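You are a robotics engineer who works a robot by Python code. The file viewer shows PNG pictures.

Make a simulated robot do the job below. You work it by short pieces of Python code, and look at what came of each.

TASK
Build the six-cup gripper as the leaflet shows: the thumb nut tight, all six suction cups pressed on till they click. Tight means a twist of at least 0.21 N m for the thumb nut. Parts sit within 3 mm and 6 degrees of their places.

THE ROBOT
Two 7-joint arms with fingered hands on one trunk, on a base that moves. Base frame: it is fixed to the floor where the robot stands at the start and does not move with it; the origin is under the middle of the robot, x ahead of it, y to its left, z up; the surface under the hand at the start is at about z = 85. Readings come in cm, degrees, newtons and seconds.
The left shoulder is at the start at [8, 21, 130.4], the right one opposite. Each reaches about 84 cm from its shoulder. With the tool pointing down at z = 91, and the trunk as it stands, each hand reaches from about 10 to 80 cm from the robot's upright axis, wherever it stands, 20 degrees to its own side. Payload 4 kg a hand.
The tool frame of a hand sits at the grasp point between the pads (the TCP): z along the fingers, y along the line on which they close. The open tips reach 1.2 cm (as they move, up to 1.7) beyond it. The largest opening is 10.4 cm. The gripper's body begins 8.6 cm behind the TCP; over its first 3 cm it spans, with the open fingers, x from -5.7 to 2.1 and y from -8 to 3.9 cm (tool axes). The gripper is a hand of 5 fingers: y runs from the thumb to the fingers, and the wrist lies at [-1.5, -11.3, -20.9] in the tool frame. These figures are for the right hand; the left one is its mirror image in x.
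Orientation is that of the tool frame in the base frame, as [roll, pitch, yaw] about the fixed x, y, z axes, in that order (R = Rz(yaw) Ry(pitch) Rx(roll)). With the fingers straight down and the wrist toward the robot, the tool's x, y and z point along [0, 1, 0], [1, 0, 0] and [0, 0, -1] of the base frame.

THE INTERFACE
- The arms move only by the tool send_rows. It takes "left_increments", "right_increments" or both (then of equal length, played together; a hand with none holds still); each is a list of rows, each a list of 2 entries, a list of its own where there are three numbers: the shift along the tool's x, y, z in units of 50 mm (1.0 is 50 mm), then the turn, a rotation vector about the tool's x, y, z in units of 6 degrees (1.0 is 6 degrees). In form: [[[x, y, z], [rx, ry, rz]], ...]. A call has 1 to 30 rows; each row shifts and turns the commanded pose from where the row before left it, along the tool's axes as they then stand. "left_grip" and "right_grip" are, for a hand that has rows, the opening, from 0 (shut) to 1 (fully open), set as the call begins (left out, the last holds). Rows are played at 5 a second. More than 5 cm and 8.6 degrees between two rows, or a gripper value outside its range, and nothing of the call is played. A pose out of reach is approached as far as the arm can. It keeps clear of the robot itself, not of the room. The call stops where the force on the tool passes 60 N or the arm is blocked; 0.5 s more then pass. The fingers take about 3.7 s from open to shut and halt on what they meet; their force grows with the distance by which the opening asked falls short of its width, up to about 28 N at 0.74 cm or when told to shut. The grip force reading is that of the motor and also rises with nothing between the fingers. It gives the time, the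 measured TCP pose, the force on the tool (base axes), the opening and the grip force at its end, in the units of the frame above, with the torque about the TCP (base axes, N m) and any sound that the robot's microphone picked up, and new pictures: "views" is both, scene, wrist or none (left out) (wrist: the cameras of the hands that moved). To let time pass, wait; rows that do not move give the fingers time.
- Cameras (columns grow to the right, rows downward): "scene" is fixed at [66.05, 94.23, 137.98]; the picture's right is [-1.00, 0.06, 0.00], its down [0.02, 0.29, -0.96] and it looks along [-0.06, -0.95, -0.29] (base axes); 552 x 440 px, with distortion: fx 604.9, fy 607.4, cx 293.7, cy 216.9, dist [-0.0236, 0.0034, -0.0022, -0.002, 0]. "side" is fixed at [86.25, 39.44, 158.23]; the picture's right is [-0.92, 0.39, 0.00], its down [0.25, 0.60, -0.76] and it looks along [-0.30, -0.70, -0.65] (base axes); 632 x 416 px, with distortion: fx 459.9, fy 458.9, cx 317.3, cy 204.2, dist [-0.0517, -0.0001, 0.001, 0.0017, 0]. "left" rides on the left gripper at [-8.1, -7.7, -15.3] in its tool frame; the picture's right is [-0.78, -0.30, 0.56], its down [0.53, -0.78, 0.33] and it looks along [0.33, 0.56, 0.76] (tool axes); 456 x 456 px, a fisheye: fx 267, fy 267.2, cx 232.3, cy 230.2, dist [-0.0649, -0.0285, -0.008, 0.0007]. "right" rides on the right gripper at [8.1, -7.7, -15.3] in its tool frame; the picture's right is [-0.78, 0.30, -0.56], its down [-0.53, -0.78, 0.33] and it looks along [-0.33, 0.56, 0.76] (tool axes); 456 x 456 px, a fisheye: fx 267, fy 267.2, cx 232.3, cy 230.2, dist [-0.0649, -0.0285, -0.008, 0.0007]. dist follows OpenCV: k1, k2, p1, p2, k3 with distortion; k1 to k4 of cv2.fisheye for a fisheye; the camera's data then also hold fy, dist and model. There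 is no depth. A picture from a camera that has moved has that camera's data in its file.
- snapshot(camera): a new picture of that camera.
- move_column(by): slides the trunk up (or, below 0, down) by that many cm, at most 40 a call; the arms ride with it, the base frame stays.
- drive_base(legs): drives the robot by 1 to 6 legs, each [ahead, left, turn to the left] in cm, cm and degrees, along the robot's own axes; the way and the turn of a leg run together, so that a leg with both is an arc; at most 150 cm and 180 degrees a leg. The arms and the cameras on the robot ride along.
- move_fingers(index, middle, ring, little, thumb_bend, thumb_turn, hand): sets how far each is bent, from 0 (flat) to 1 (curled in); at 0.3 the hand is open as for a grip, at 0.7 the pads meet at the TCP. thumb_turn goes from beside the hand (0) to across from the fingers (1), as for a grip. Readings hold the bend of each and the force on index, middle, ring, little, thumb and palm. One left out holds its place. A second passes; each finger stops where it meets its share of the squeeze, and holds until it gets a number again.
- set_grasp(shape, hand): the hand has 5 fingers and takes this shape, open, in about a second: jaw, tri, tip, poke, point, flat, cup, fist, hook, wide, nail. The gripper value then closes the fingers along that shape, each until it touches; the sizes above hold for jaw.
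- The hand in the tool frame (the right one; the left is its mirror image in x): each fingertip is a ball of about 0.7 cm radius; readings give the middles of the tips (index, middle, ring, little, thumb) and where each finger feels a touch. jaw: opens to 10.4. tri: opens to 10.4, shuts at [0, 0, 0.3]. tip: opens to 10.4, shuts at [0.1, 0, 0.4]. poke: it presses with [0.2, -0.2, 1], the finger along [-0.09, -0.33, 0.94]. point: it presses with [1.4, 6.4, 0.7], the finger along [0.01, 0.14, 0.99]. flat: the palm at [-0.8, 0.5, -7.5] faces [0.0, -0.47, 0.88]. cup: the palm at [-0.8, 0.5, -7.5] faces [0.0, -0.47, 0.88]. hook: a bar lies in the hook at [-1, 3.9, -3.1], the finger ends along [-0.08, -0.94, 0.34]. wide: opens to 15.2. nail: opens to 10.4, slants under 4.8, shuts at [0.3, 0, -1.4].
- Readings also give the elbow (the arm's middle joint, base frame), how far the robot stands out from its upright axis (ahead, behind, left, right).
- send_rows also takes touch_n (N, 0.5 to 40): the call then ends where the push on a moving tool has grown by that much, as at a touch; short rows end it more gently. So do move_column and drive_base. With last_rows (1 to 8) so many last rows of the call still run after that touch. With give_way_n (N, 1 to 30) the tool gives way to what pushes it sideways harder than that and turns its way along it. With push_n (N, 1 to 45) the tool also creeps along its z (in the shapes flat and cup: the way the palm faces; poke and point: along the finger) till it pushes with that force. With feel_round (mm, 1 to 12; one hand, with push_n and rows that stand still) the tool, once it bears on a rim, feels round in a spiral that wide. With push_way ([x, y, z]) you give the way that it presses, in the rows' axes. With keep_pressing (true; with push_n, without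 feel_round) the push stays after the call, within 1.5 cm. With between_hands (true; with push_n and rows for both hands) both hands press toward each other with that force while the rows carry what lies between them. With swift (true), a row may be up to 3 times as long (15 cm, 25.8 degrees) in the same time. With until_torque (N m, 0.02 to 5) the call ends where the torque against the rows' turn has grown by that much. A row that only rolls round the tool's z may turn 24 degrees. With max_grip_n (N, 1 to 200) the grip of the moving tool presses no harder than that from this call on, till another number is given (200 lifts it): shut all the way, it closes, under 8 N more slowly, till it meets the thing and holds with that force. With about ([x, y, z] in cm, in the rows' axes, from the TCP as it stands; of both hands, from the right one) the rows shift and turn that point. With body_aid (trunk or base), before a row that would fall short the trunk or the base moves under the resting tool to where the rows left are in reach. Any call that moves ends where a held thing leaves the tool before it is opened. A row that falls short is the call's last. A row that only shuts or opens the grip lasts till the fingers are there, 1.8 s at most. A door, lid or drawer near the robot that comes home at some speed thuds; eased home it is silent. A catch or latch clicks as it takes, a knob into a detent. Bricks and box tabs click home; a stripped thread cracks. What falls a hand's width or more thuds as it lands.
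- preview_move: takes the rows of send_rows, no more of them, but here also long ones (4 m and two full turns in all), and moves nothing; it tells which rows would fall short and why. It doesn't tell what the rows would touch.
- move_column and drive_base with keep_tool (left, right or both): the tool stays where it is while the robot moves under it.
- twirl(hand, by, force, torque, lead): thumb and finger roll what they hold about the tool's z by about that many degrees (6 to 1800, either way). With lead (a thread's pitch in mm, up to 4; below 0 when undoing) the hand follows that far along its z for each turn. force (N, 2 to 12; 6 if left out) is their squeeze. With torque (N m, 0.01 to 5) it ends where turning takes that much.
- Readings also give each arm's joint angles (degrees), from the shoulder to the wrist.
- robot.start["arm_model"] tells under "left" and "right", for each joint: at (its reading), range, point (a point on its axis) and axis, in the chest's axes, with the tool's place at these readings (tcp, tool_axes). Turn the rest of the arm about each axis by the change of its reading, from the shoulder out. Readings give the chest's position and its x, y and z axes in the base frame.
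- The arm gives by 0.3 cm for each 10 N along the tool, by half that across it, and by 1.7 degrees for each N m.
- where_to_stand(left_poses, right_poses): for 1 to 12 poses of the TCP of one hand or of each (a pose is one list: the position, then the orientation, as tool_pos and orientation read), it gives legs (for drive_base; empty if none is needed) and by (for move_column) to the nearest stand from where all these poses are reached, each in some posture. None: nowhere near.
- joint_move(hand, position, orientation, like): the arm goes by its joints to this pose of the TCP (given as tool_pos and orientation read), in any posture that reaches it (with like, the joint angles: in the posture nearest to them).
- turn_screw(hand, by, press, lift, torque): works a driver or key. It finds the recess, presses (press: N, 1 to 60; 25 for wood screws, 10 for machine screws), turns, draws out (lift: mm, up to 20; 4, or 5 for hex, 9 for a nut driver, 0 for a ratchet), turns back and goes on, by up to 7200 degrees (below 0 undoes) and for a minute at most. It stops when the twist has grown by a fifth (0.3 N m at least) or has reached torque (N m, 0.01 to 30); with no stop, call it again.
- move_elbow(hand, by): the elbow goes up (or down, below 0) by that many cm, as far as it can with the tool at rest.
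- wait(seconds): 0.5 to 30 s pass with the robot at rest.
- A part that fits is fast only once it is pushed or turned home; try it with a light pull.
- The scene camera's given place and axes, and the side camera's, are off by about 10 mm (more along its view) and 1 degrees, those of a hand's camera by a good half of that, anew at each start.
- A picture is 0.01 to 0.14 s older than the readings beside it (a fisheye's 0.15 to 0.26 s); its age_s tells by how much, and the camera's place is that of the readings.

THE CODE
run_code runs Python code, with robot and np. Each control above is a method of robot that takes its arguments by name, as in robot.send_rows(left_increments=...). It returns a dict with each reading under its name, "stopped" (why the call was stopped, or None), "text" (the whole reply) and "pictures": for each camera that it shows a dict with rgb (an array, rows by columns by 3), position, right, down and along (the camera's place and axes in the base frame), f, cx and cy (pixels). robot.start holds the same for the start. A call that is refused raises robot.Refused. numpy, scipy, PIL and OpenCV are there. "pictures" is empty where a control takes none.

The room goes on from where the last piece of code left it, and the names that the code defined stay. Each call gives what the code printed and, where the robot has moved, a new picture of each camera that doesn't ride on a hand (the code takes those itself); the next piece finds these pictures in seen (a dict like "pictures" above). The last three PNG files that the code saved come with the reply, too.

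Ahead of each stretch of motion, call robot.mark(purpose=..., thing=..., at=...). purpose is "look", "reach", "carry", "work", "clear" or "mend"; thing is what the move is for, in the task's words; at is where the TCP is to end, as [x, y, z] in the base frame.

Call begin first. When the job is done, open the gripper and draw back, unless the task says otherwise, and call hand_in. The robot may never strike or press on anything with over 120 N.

Request:
begin()

```text
The code runs in /workdir/runs/start0.
time: 0.0
left_tool_pos: [48.07, 16.28, 111.55]
left_orientation: [-180.0, -0.1, 90.0]
left_contact_force: [-0.1, 0.3, -0.5]
left_wrist_torque: [0.02, 0.01, -0.04]
left_width: 10.34
left_grasp_force: 0.0
left_shape: jaw
left_bend: [0.3, 0.3, 0.3, 0.3, 0.3, 0.97]
left_finger forces: [0.0, 0.0, 0.1, 0.1, 0.1, 0.1]
left_fingertips: [[-0.58, 5.76, 0.31], [1.1, 5.87, 0.36], [2.84, 6.0, -0.06], [4.36, 5.75, -1.86], [0.0, -5.9, 0.21]]
left_joint angles: [-4.3, 36.7, -2.6, 115.3, -2.9, -115.2, 4.9]
left_elbow: [24.24, 19.96, 105.12]
right_tool_pos: [54.28, -20.48, 106.04]
right_orientation: [-179.9, 0.0, 89.9]
right_contact_force: [-0.5, 0.8, -0.2]
right_wrist_torque: [-0.02, 0.02, 0.01]
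right_width: 10.35
right_grasp_force: 0.1
right_shape: jaw
right_bend: [0.3, 0.3, 0.3, 0.3, 0.3, 0.97]
right_finger forces: [0.0, 0.1, 0.0, 0.0, 0.1, 0.1]
right_fingertips: [[0.63, 5.78, 0.27], [-1.12, 5.98, 0.37], [-2.76, 5.98, 0.06], [-4.27, 5.74, -1.92], [0.03, -5.9, 0.15]]
right_joint angles: [9.1, 34.1, -9.6, 101.7, 5.0, -98.1, 3.1]
right_elbow: [23.01, -23.87, 104.33]
trunk travel left (down, up): [-67.9, 16.1]
robot x, y, heading: [-0.08, -0.09, 0.2]
stands out: [61.9, 27.0, 27.9, 28.6]
chest position: [0.31, -0.04, 130.25]
chest axes: [[1.0, 0.0, -0.0026], [0.0, 1.0, 0.0002], [0.0026, -0.0002, 1.0]]
at 0 s; pictures: scene, side
```

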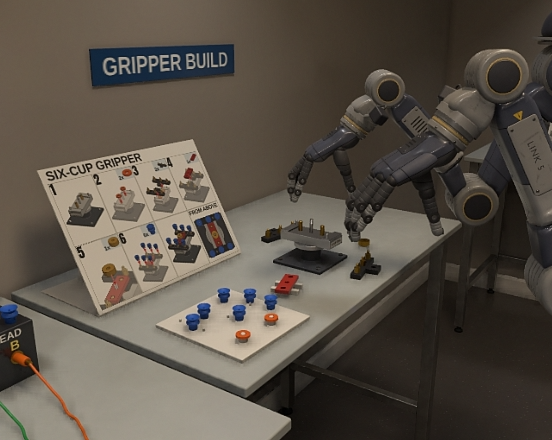

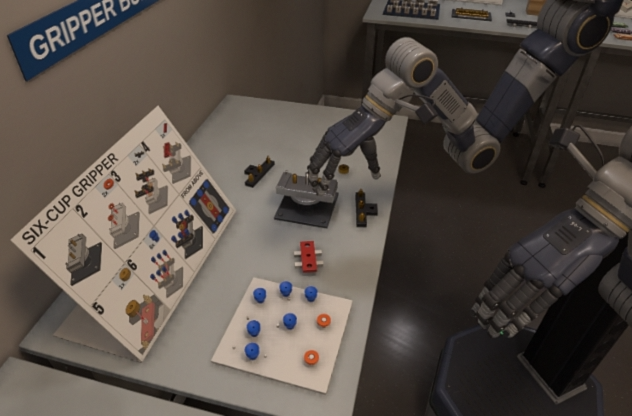

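```python
import cv2, json
from PIL import Image
print(robot.start.keys())
P={}
for c in ['scene','side','left','right']:
    r=robot.snapshot(camera=c)
    P[c]=r['pictures'][c]
    print(c,{k:v for k,v in P[c].items() if k!='rgb'})
    Image.fromarray(P[c]['rgb']).save(f'{c}0.png')
def crop(img,x0,y0,x1,y1,s,name):
    im=Image.fromarray(np.asarray(img)).crop((x0,y0,x1,y1)).resize((int((x1-x0)*s),int((y1-y0)*s)),Image.BICUBIC)
    im.save(name)
crop(P['scene']['rgb'],25,130,255,320,5,'a.png')
crop(P['side']['rgb'],0,95,245,365,4,'b.png')
Image.fromarray(np.hstack([P['left']['rgb'],P['right']['rgb']])).resize((1824,912),Image.BICUBIC).save('c.png')
print(robot.start['arm_model'])
```

```text
dict_keys(['stopped', 'text', 'time', 'left_tool_pos', 'left_orientation', 'left_contact_force', 'left_wrist_torque', 'left_width', 'left_grasp_force', 'left_shape', 'left_bend', 'left_finger forces', 'left_fingertips', 'left_joint angles', 'left_elbow', 'right_tool_pos', 'right_orientation', 'right_contact_force', 'right_wrist_torque', 'right_width', 'right_grasp_force', 'right_shape', 'right_bend', 'right_finger forces', 'right_fingertips', 'right_joint angles', 'right_elbow', 'trunk travel left (down, up)', 'robot x, y, heading', 'stands out', 'chest position', 'chest axes', 'pictures', 'arm_model'])
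scene {'position': array([ 66.05,  94.23, 137.98]), 'right': array([-0.998 ,  0.0627,  0.    ]), 'down': array([ 0.0184,  0.2938, -0.9557]), 'along': array([-0.0599, -0.9538, -0.2944]), 'f': 604.9, 'cx': 293.7, 'cy': 216.9, 'fy': 607.4, 'dist': array([-0.0236,  0.0034, -0.0022, -0.002 ,  0.    ]), 'model': 'radial', 'age_s': 0.09}
side {'position': array([ 86.25,  39.44, 158.23]), 'right': array([-0.9204,  0.3909,  0.    ]), 'down': array([ 0.2542,  0.5986, -0.7596]), 'along': array([-0.2969, -0.6992, -0.6504]), 'f': 459.9, 'cx': 317.3, 'cy': 204.2, 'fy': 458.9, 'dist': array([-0.0517, -0.0001,  0.001 ,  0.0017,  0.    ]), 'model': 'radial', 'age_s': 0.081}
left {'position': array([ 40.51,   7.99, 126.75]), 'right': array([-0.2992, -0.775 , -0.5567]), 'down': array([-0.7765,  0.5368, -0.33  ]), 'along': array([ 0.5545,  0.3336, -0.7623]), 'f': 267.0, 'cx': 232.3, 'cy': 230.2, 'fy': 267.2, 'dist': array([-0.0649, -0.0285, -0.008 ,  0.0007]), 'model': 'fisheye', 'age_s': 0.159}
right {'position': array([ 46.59, -12.23, 121.2 ]), 'right': array([ 0.2974, -0.7758,  0.5564]), 'down': array([-0.7768, -0.5355, -0.3313]), 'along': array([ 0.555 , -0.3337, -0.762 ]), 'f': 267.0, 'cx': 232.3, 'cy': 230.2, 'fy': 267.2, 'dist': array([-0.0649, -0.0285, -0.008 ,  0.0007]), 'model': 'fisheye', 'age_s': 0.226}
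{'left': {'at': [-4.33, 36.73, -2.63, 115.33, -2.9, -115.15, 4.86], 'range': [[-107.0, 107.0], [-66.0, 124.0], [-147.0, 147.0], [2.0, 147.0], [-164.0, 164.0], [-115.0, 115.0], [-172.0, 172.0]], 'point': [[7.64, 21.02, 7.03], [7.66, 21.02, 0.03], [13.04, 20.61, -7.17], [24.03, 19.87, -25.17], [26.69, 19.31, -15.75], [36.09, 17.75, 2.29], [40.33, 17.75, -3.29]], 'axis': [[-0.0026, 0.0002, 1.0], [-0.0756, -0.9971, 0.0], [-0.5984, 0.0453, 0.7999], [-0.1121, -0.9933, -0.0276], [-0.461, 0.0766, -0.8841], [-0.0674, -0.9964, -0.0511], [-0.605, 0.0001, 0.7962]], 'slides': [False, False, False, False, False, False, False], 'tcp': [47.52, 16.25, -18.59], 'tool_axes': [[0.0, 1.0, -0.0001], [1.0, 0.0, 0.004], [0.004, -0.0001, -1.0]]}, 'right': {'at': [9.08, 34.06, -9.6, 101.7, 5.01, -98.11, 3.08], 'range': [[-107.0, 107.0], [-66.0, 124.0], [-147.0, 147.0], [2.0, 147.0], [-164.0, 164.0], [-115.0, 115.0], [-172.0, 172.0]], 'point': [[7.64, -20.98, 7.03], [7.66, -20.98, 0.03], [12.66, -21.77, -7.41], [22.65, -23.7, -25.88], [27.96, -23.04, -17.67], [42.28, -21.95, -3.17], [46.51, -21.95, -8.74]], 'axis': [[0.0026, -0.0002, -1.0], [-0.1577, -0.9875, -0.0002], [0.5553, -0.0885, -0.827], [-0.0194, -0.9954, 0.0935], [0.7016, 0.0531, 0.7106], [0.0429, -0.9986, 0.0323], [0.6052, 0.0002, -0.7961]], 'slides': [False, False, False, False, False, False, False], 'tcp': [53.71, -20.45, -24.05], 'tool_axes': [[-0.0001, 1.0, 0.0003], [1.0, 0.0001, 0.0043], [0.0043, 0.0003, -1.0]]}}
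at 0 s; pictures: a.png, b.png, c.png
```

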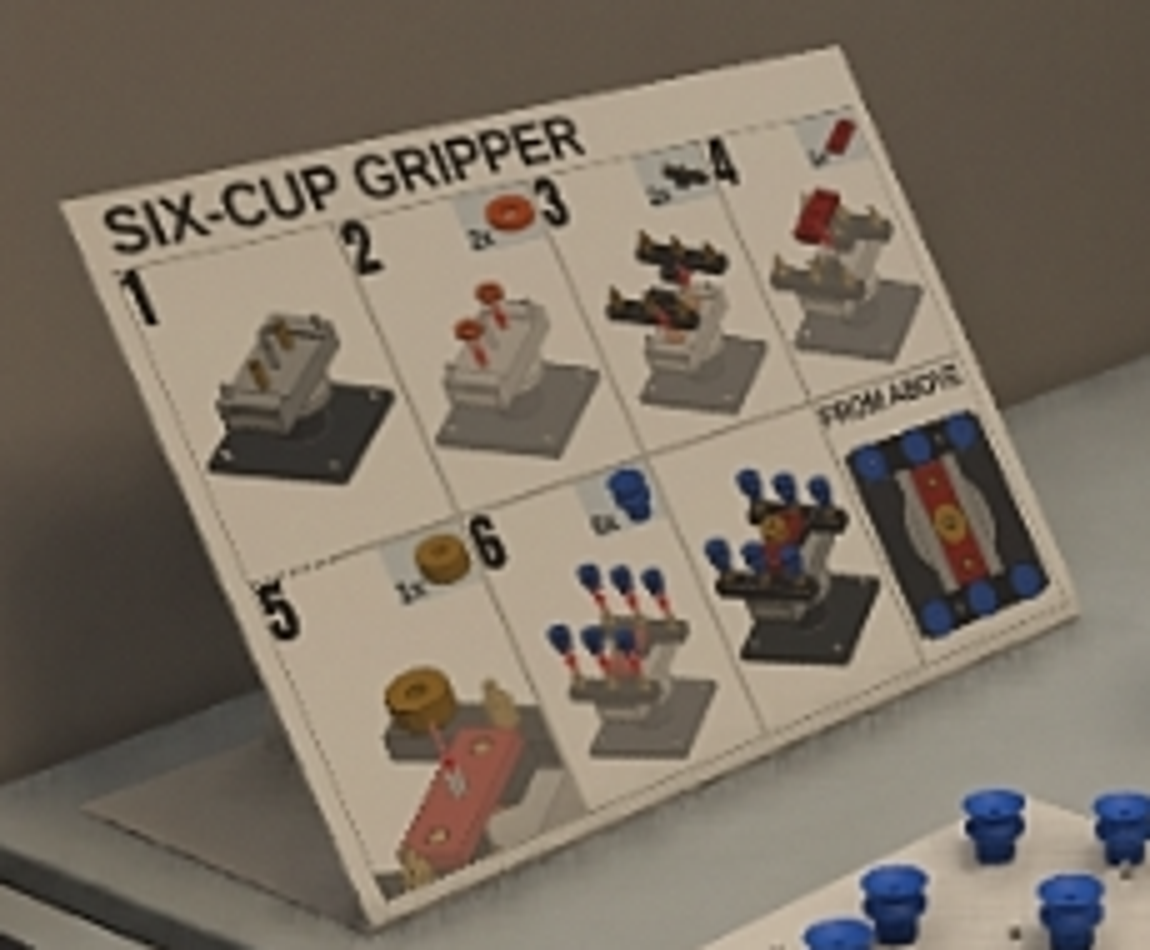

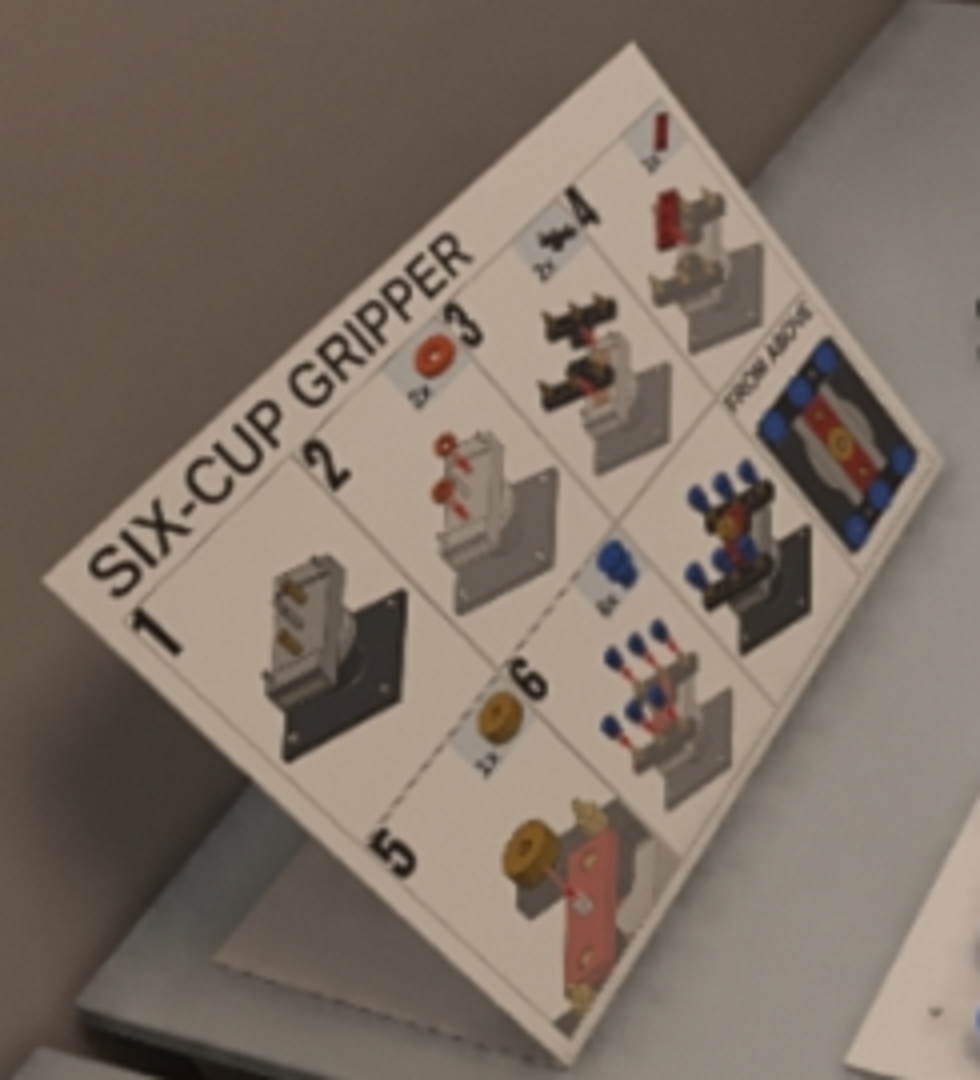

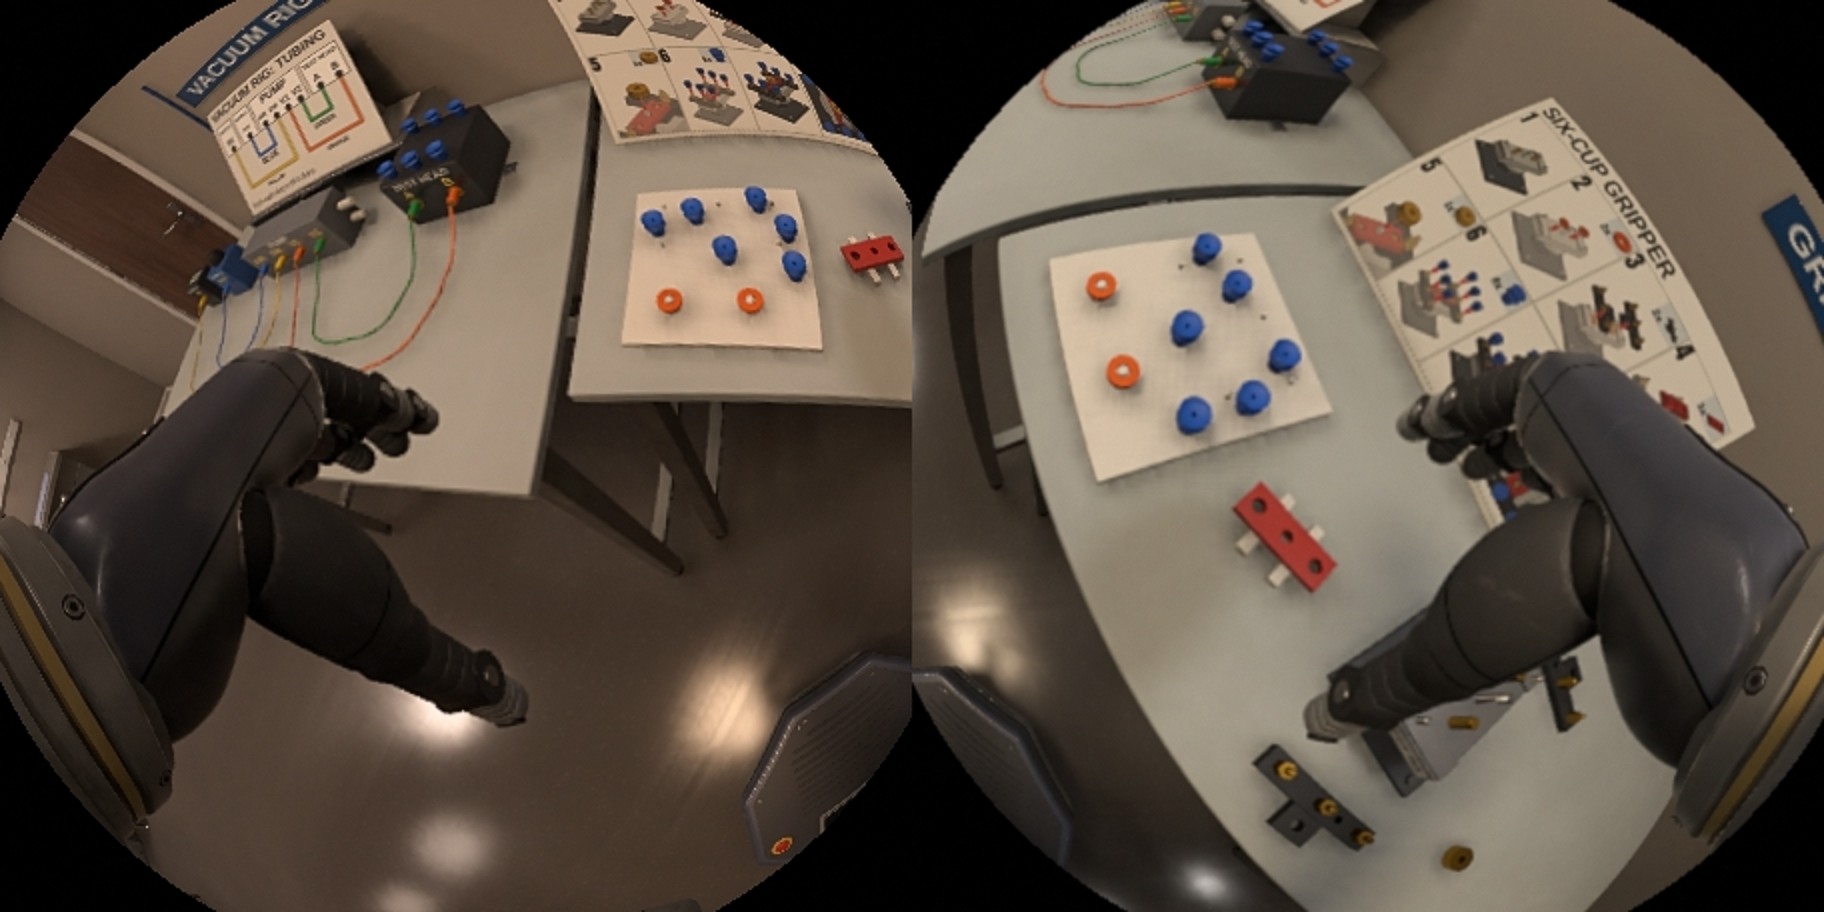

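```python
crop(P['scene']['rgb'],245,200,395,305,9,'a.png')
crop(P['side']['rgb'],230,140,395,285,8,'b.png')
crop(P['right']['rgb'],140,230,360,450,6,'c.png')
```

```text
at 0 s; pictures: a.png, b.png, c.png
```

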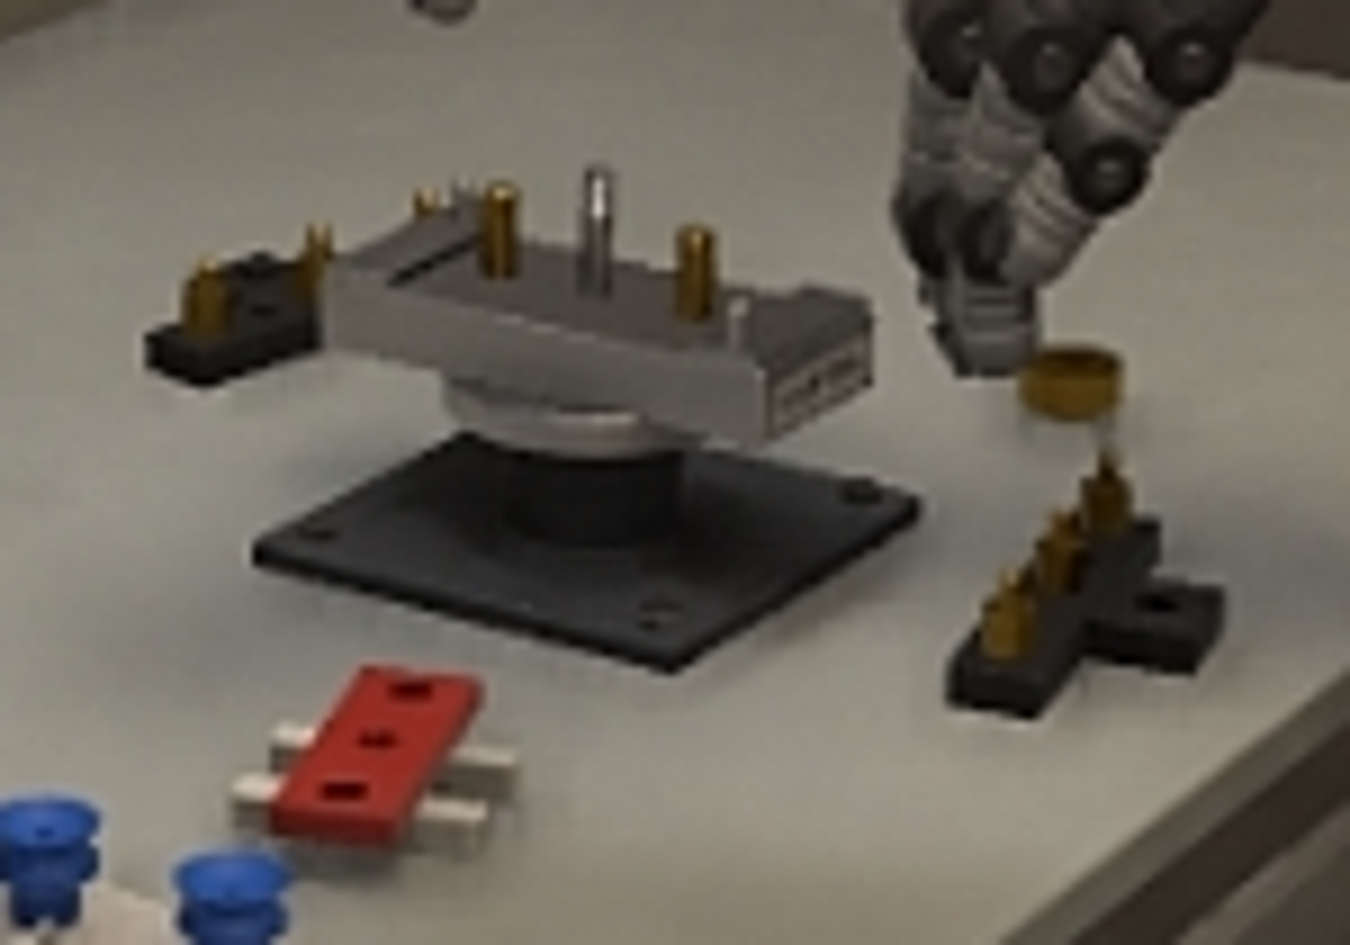

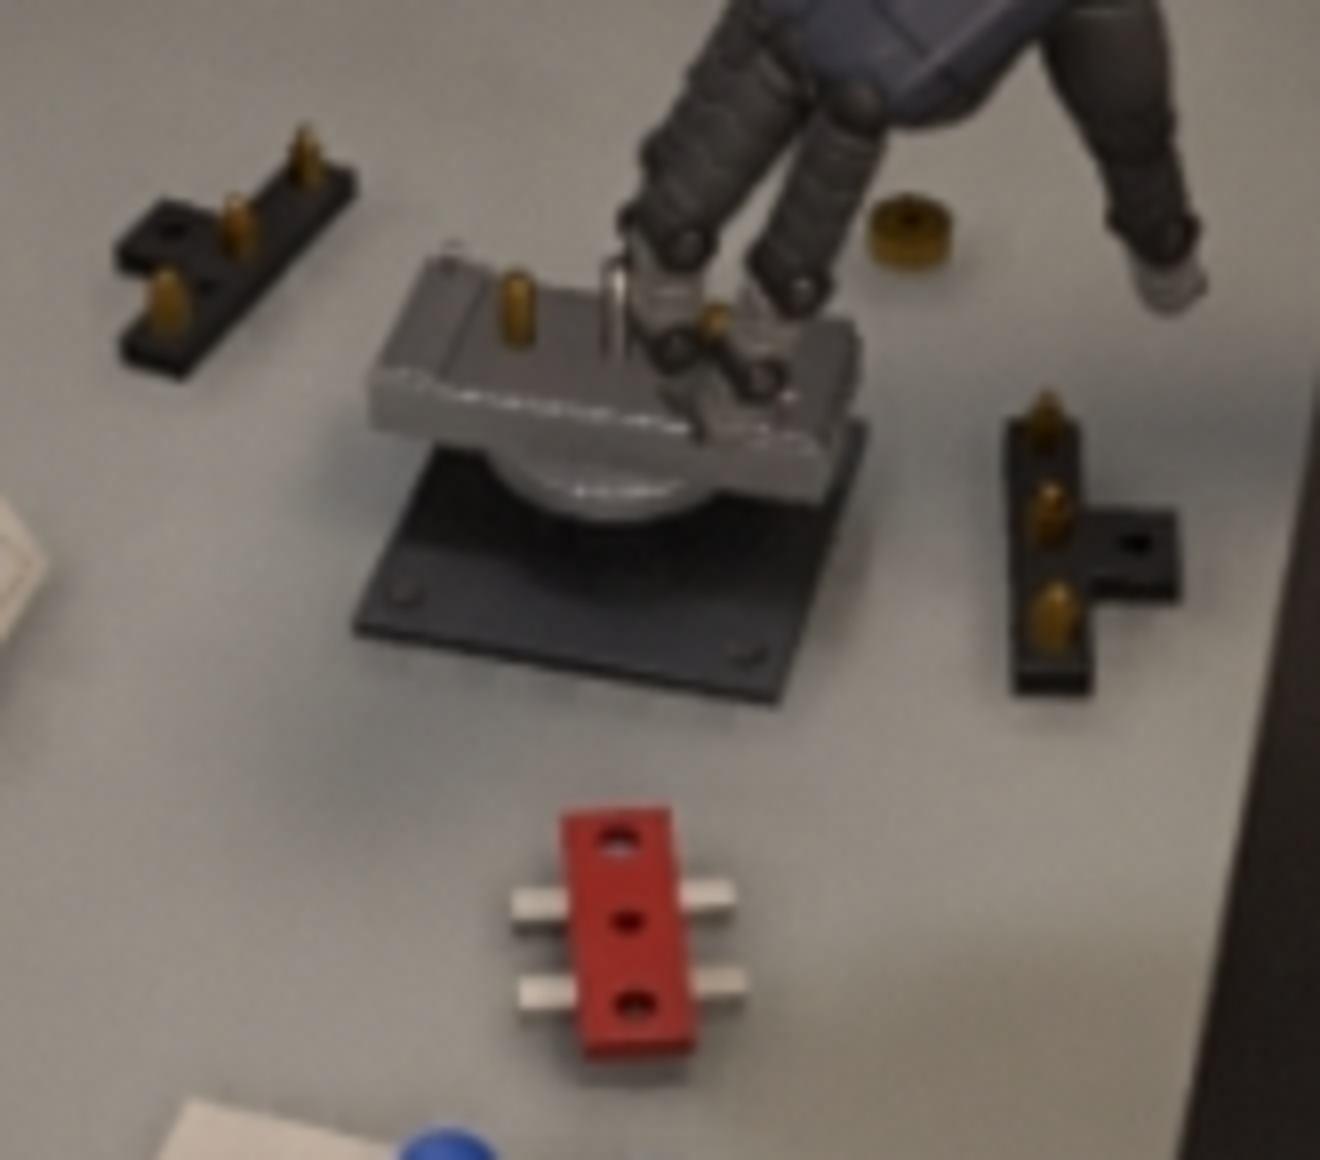

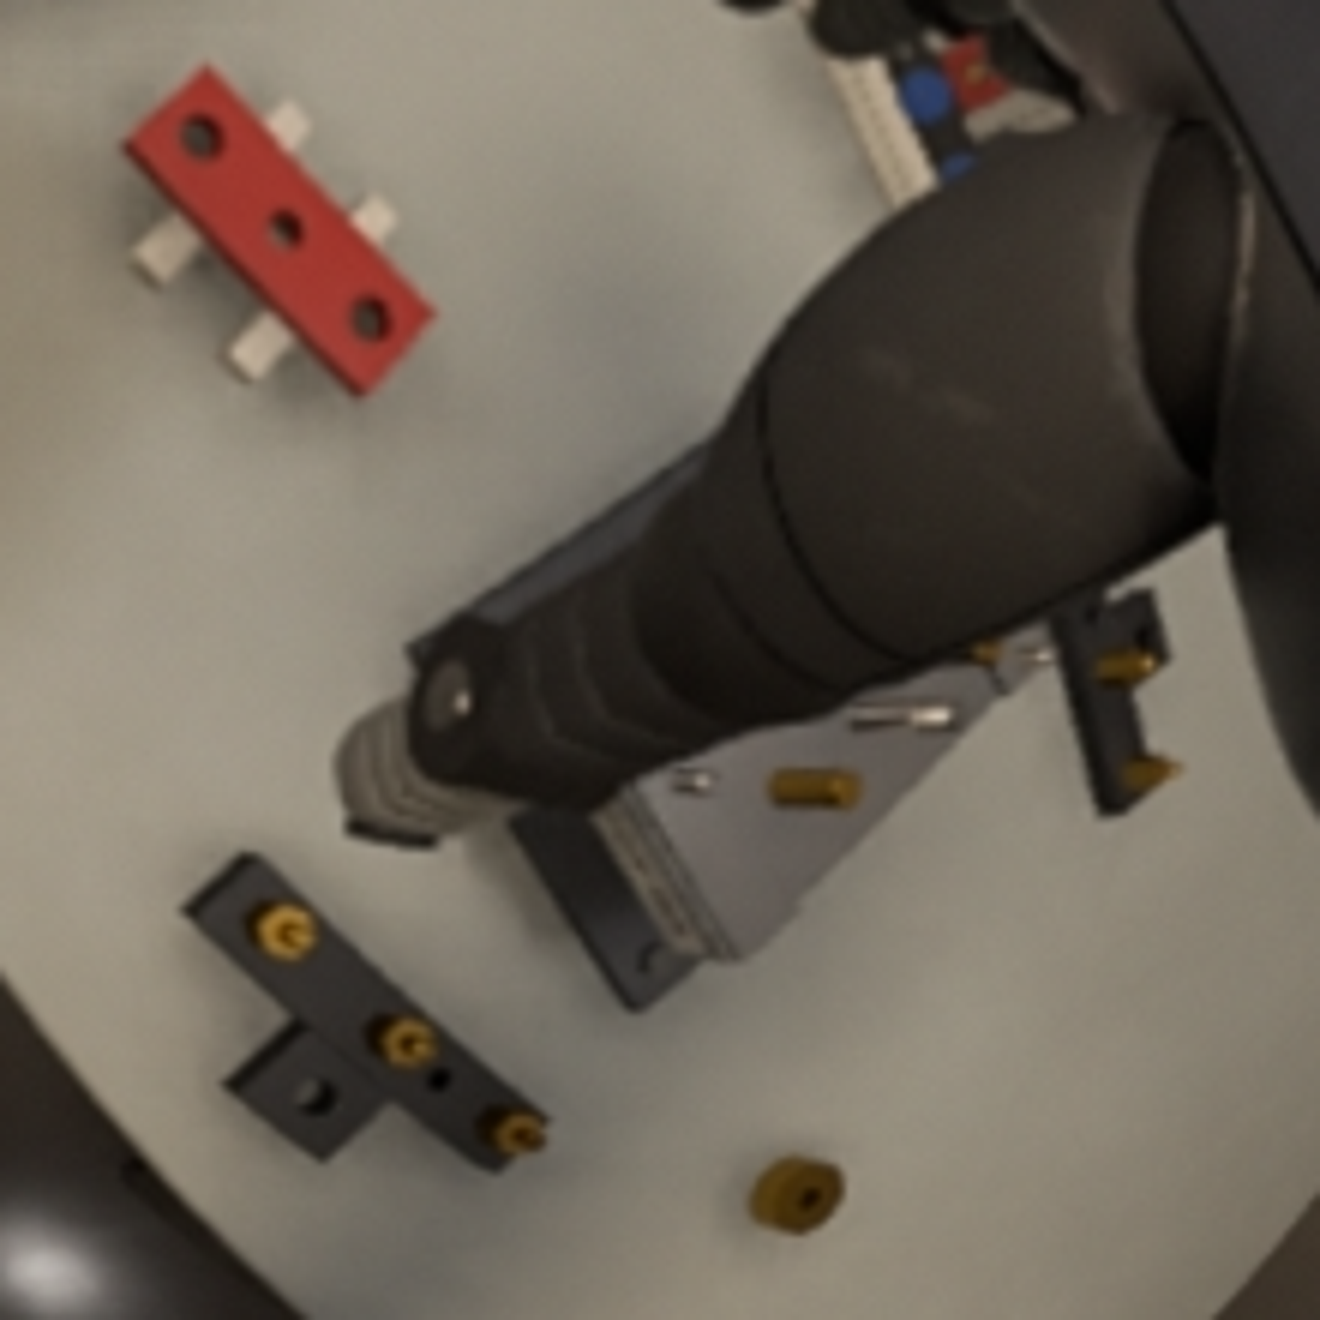

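```python
from scipy.spatial.transform import Rotation as Rot
from scipy.optimize import least_squares
from PIL import ImageDraw
def Rcam(p):
    R=np.array([p['right'],p['down'],p['along']],float).T
    u,s,vt=np.linalg.svd(R); return u@vt
def Kof(p): return np.array([[p['f'],0,p['cx']],[0,p['fy'],p['cy']],[0,0,1.]])
def projc(p,Xc):
    Xc=np.atleast_2d(Xc); d=np.asarray(p['dist'],float)
    if p['model']=='fisheye':
        r=np.hypot(Xc[:,0],Xc[:,1]); th=np.arctan2(r,Xc[:,2])
        td=th*(1+d[0]*th**2+d[1]*th**4+d[2]*th**6+d[3]*th**8)
        s=td/np.maximum(r,1e-9); x=Xc[:,0]*s; y=Xc[:,1]*s
    else:
        a=Xc[:,0]/Xc[:,2]; b=Xc[:,1]/Xc[:,2]; r2=a*a+b*b
        k=1+d[0]*r2+d[1]*r2**2+d[4]*r2**3
        x=a*k+2*d[2]*a*b+d[3]*(r2+2*a*a); y=b*k+d[2]*(r2+2*b*b)+2*d[3]*a*b
    return np.stack([p['f']*x+p['cx'],p['fy']*y+p['cy']],1)
def proj(p,X):
    return projc(p,(np.atleast_2d(X)-np.asarray(p['position']))@Rcam(p))
def ray(p,uv):
    uv=np.array(uv,float).reshape(-1,1,2)
    if p['model']=='fisheye': n=cv2.fisheye.undistortPoints(uv,Kof(p),np.asarray(p['dist'],float))
    else: n=cv2.undistortPoints(uv,Kof(p),np.asarray(p['dist'],float))
    n=n.reshape(-1,2); v=np.c_[n,np.ones(len(n))]; v/=np.linalg.norm(v,axis=1)[:,None]
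    return v@Rcam(p).T
def onz(p,uv,z):
    v=ray(p,uv); o=np.asarray(p['position']); return o+v*((z-o[2])/v[:,2])[:,None]
def tri(obs):
    A=np.zeros((3,3));b=np.zeros(3)
    for p,uv in obs:
        v=ray(p,uv)[0]; M=np.eye(3)-np.outer(v,v); A+=M;b+=M@np.asarray(p['position'])
    X=np.linalg.solve(A,b)
    X=least_squares(lambda X:np.concatenate([proj(p,X)[0]-uv for p,uv in obs]),X).x
    return X,[np.round(proj(p,X)[0]-uv,1) for p,uv in obs]
def gcrop(img,x0,y0,x1,y1,s,name=None,pts=None,step=10,gamma=1.0,lines=None):
    a=np.asarray(img)
    if gamma!=1: a=(255*(a/255.)**gamma).astype(np.uint8)
    im=Image.fromarray(a).crop((x0,y0,x1,y1)).resize((int((x1-x0)*s),int((y1-y0)*s)),Image.BICUBIC)
    d=ImageDraw.Draw(im)
    for x in range((x0//step+1)*step,x1,step):
        X=(x-x0+.5)*s; d.line([X,0,X,8],fill=(255,255,0)); d.text((X+2,8),str(x),fill=(255,255,0))
    for y in range((y0//step+1)*step,y1,step):
        Y=(y-y0+.5)*s; d.line([0,Y,8,Y],fill=(255,255,0)); d.text((10,Y-5),str(y),fill=(255,255,0))
    if pts is not None:
        for u,v in pts:
            X=(u-x0+.5)*s;Y=(v-y0+.5)*s; d.ellipse([X-2,Y-2,X+2,Y+2],fill=(0,255,0))
    if lines is not None:
        for L in lines:
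            d.line([((u-x0+.5)*s,(v-y0+.5)*s) for u,v in L],fill=(0,255,0),width=1)
    if name: im.save(name)
    return im
gcrop(P['scene']['rgb'],150,275,320,370,9,'a.png')
gcrop(P['side']['rgb'],205,270,360,400,9,'b.png')
gcrop(P['right']['rgb'],60,105,220,245,9,'c.png')
```

```text
at 0 s; pictures: a.png, b.png, c.png
```

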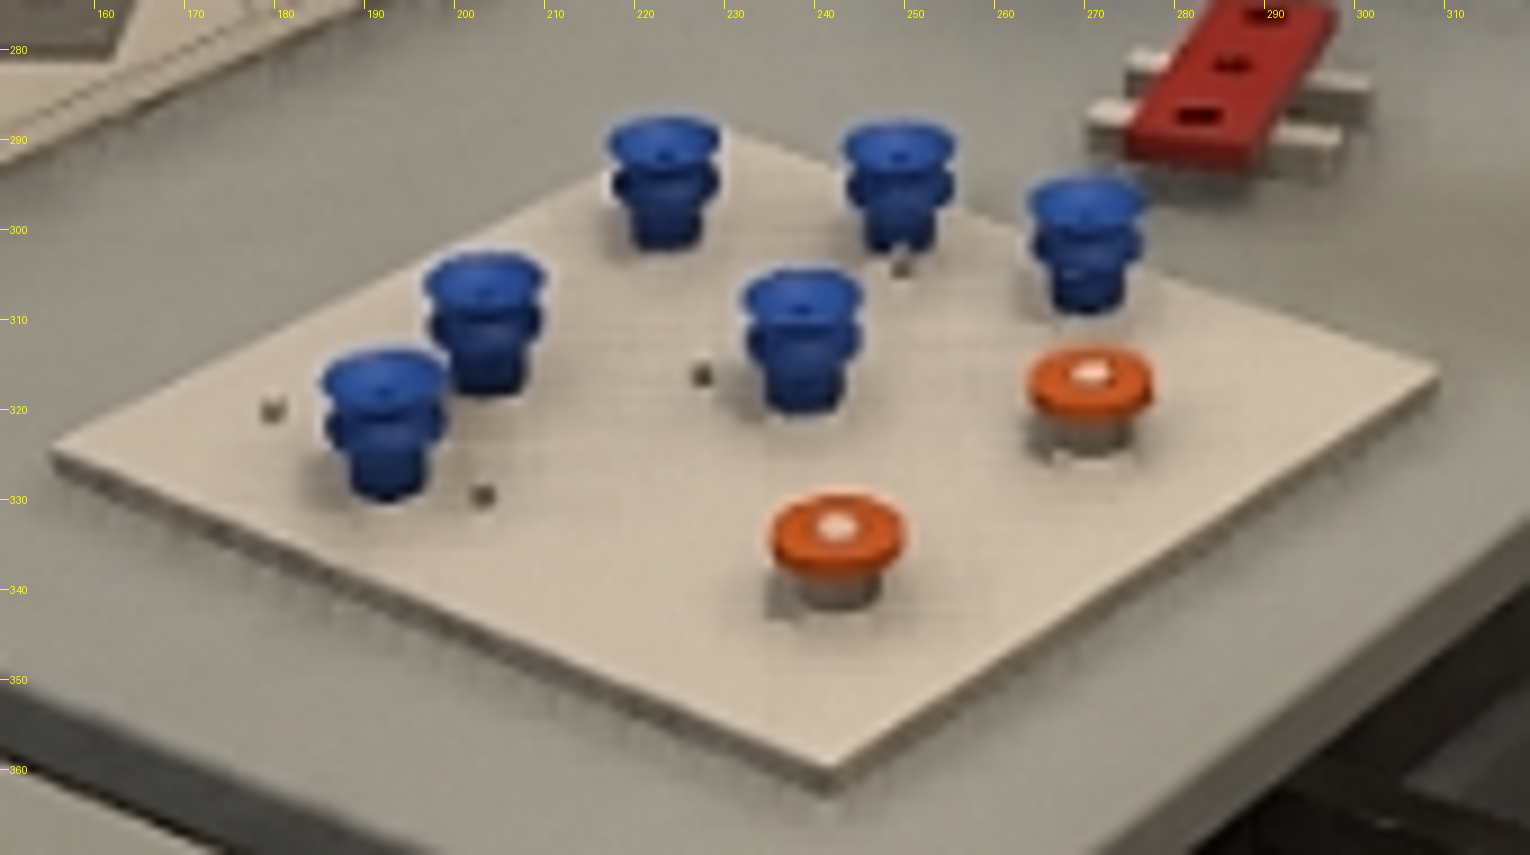

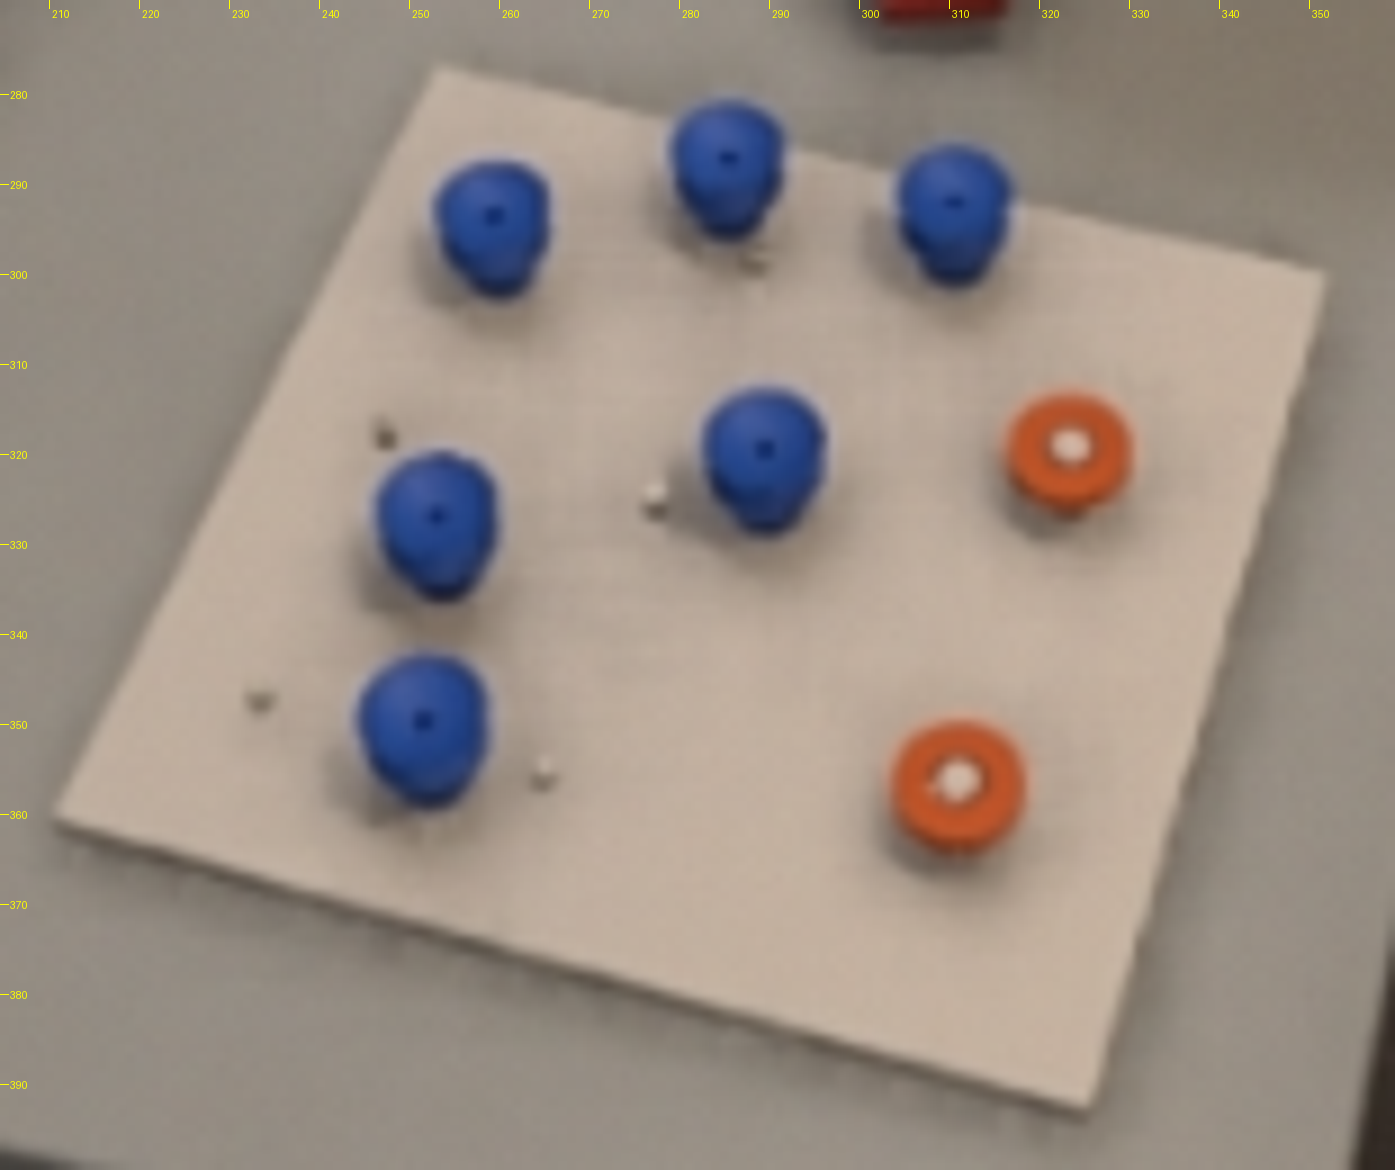

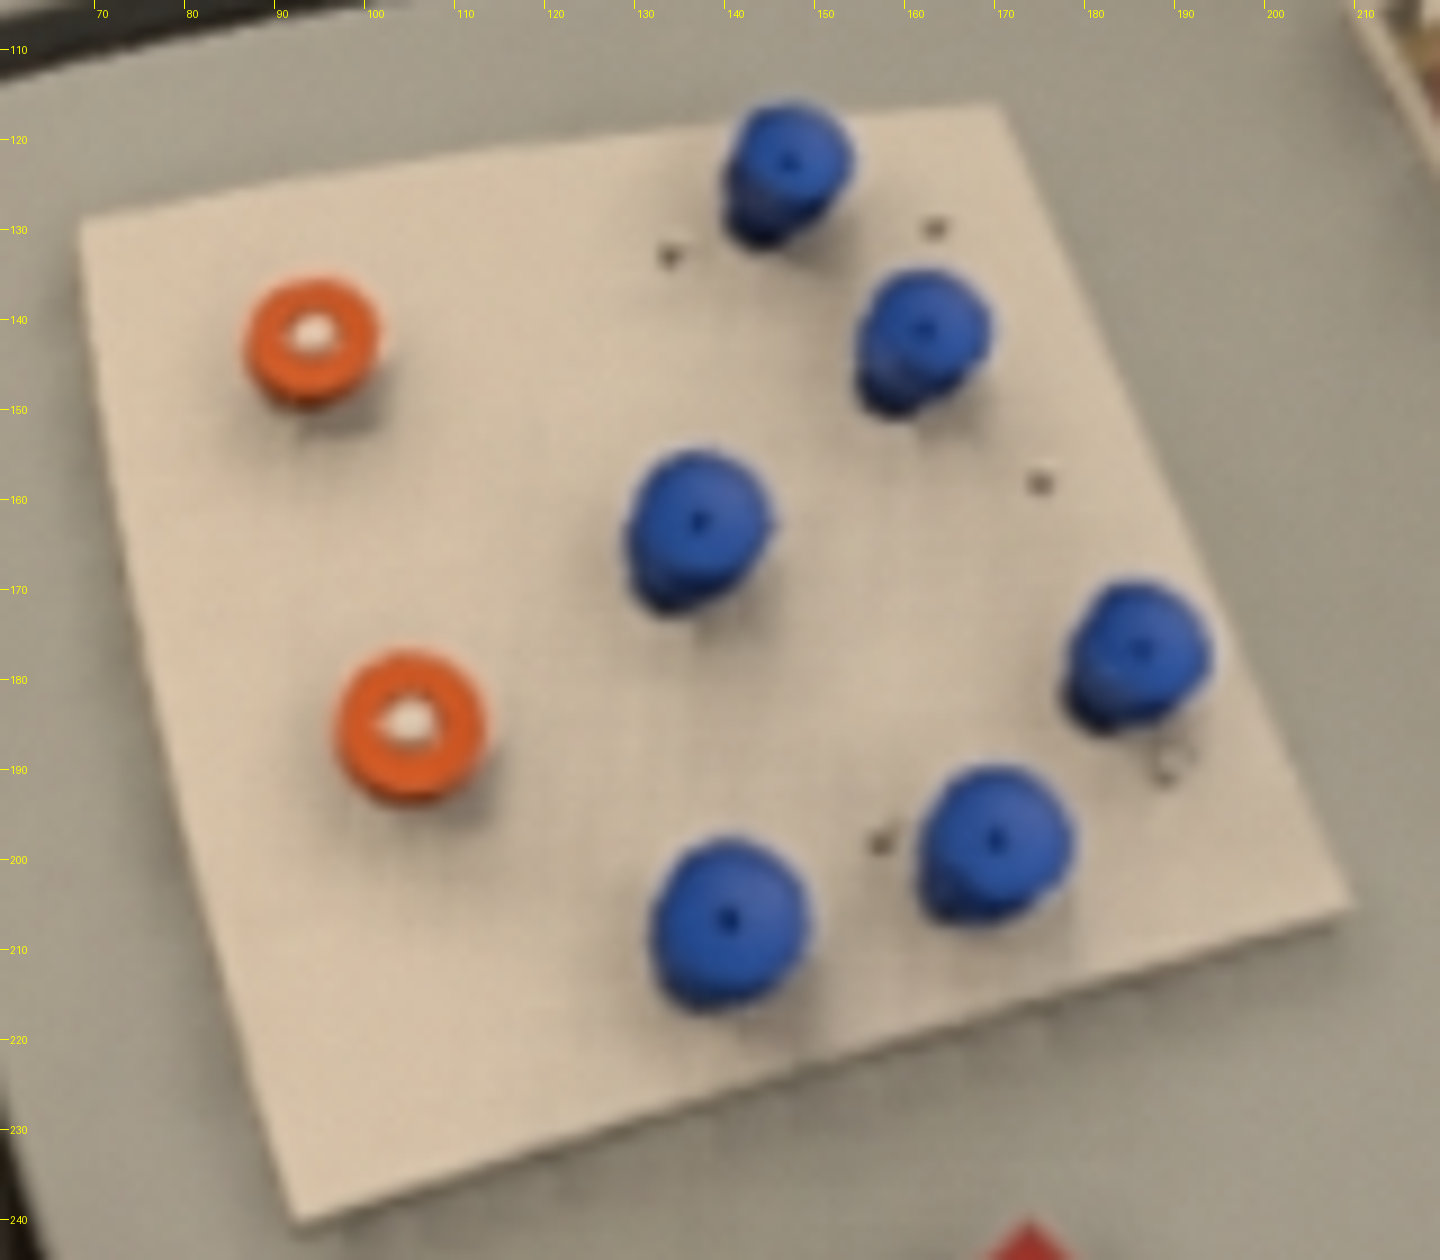

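```python
gcrop(P['left']['rgb'],300,80,456,190,9,'a.png')
gcrop(P['scene']['rgb'],255,208,390,302,11,'b.png',gamma=0.7)
gcrop(P['side']['rgb'],240,148,385,280,10,'c.png',gamma=0.7)
```

```text
at 0 s; pictures: a.png, b.png, c.png
```

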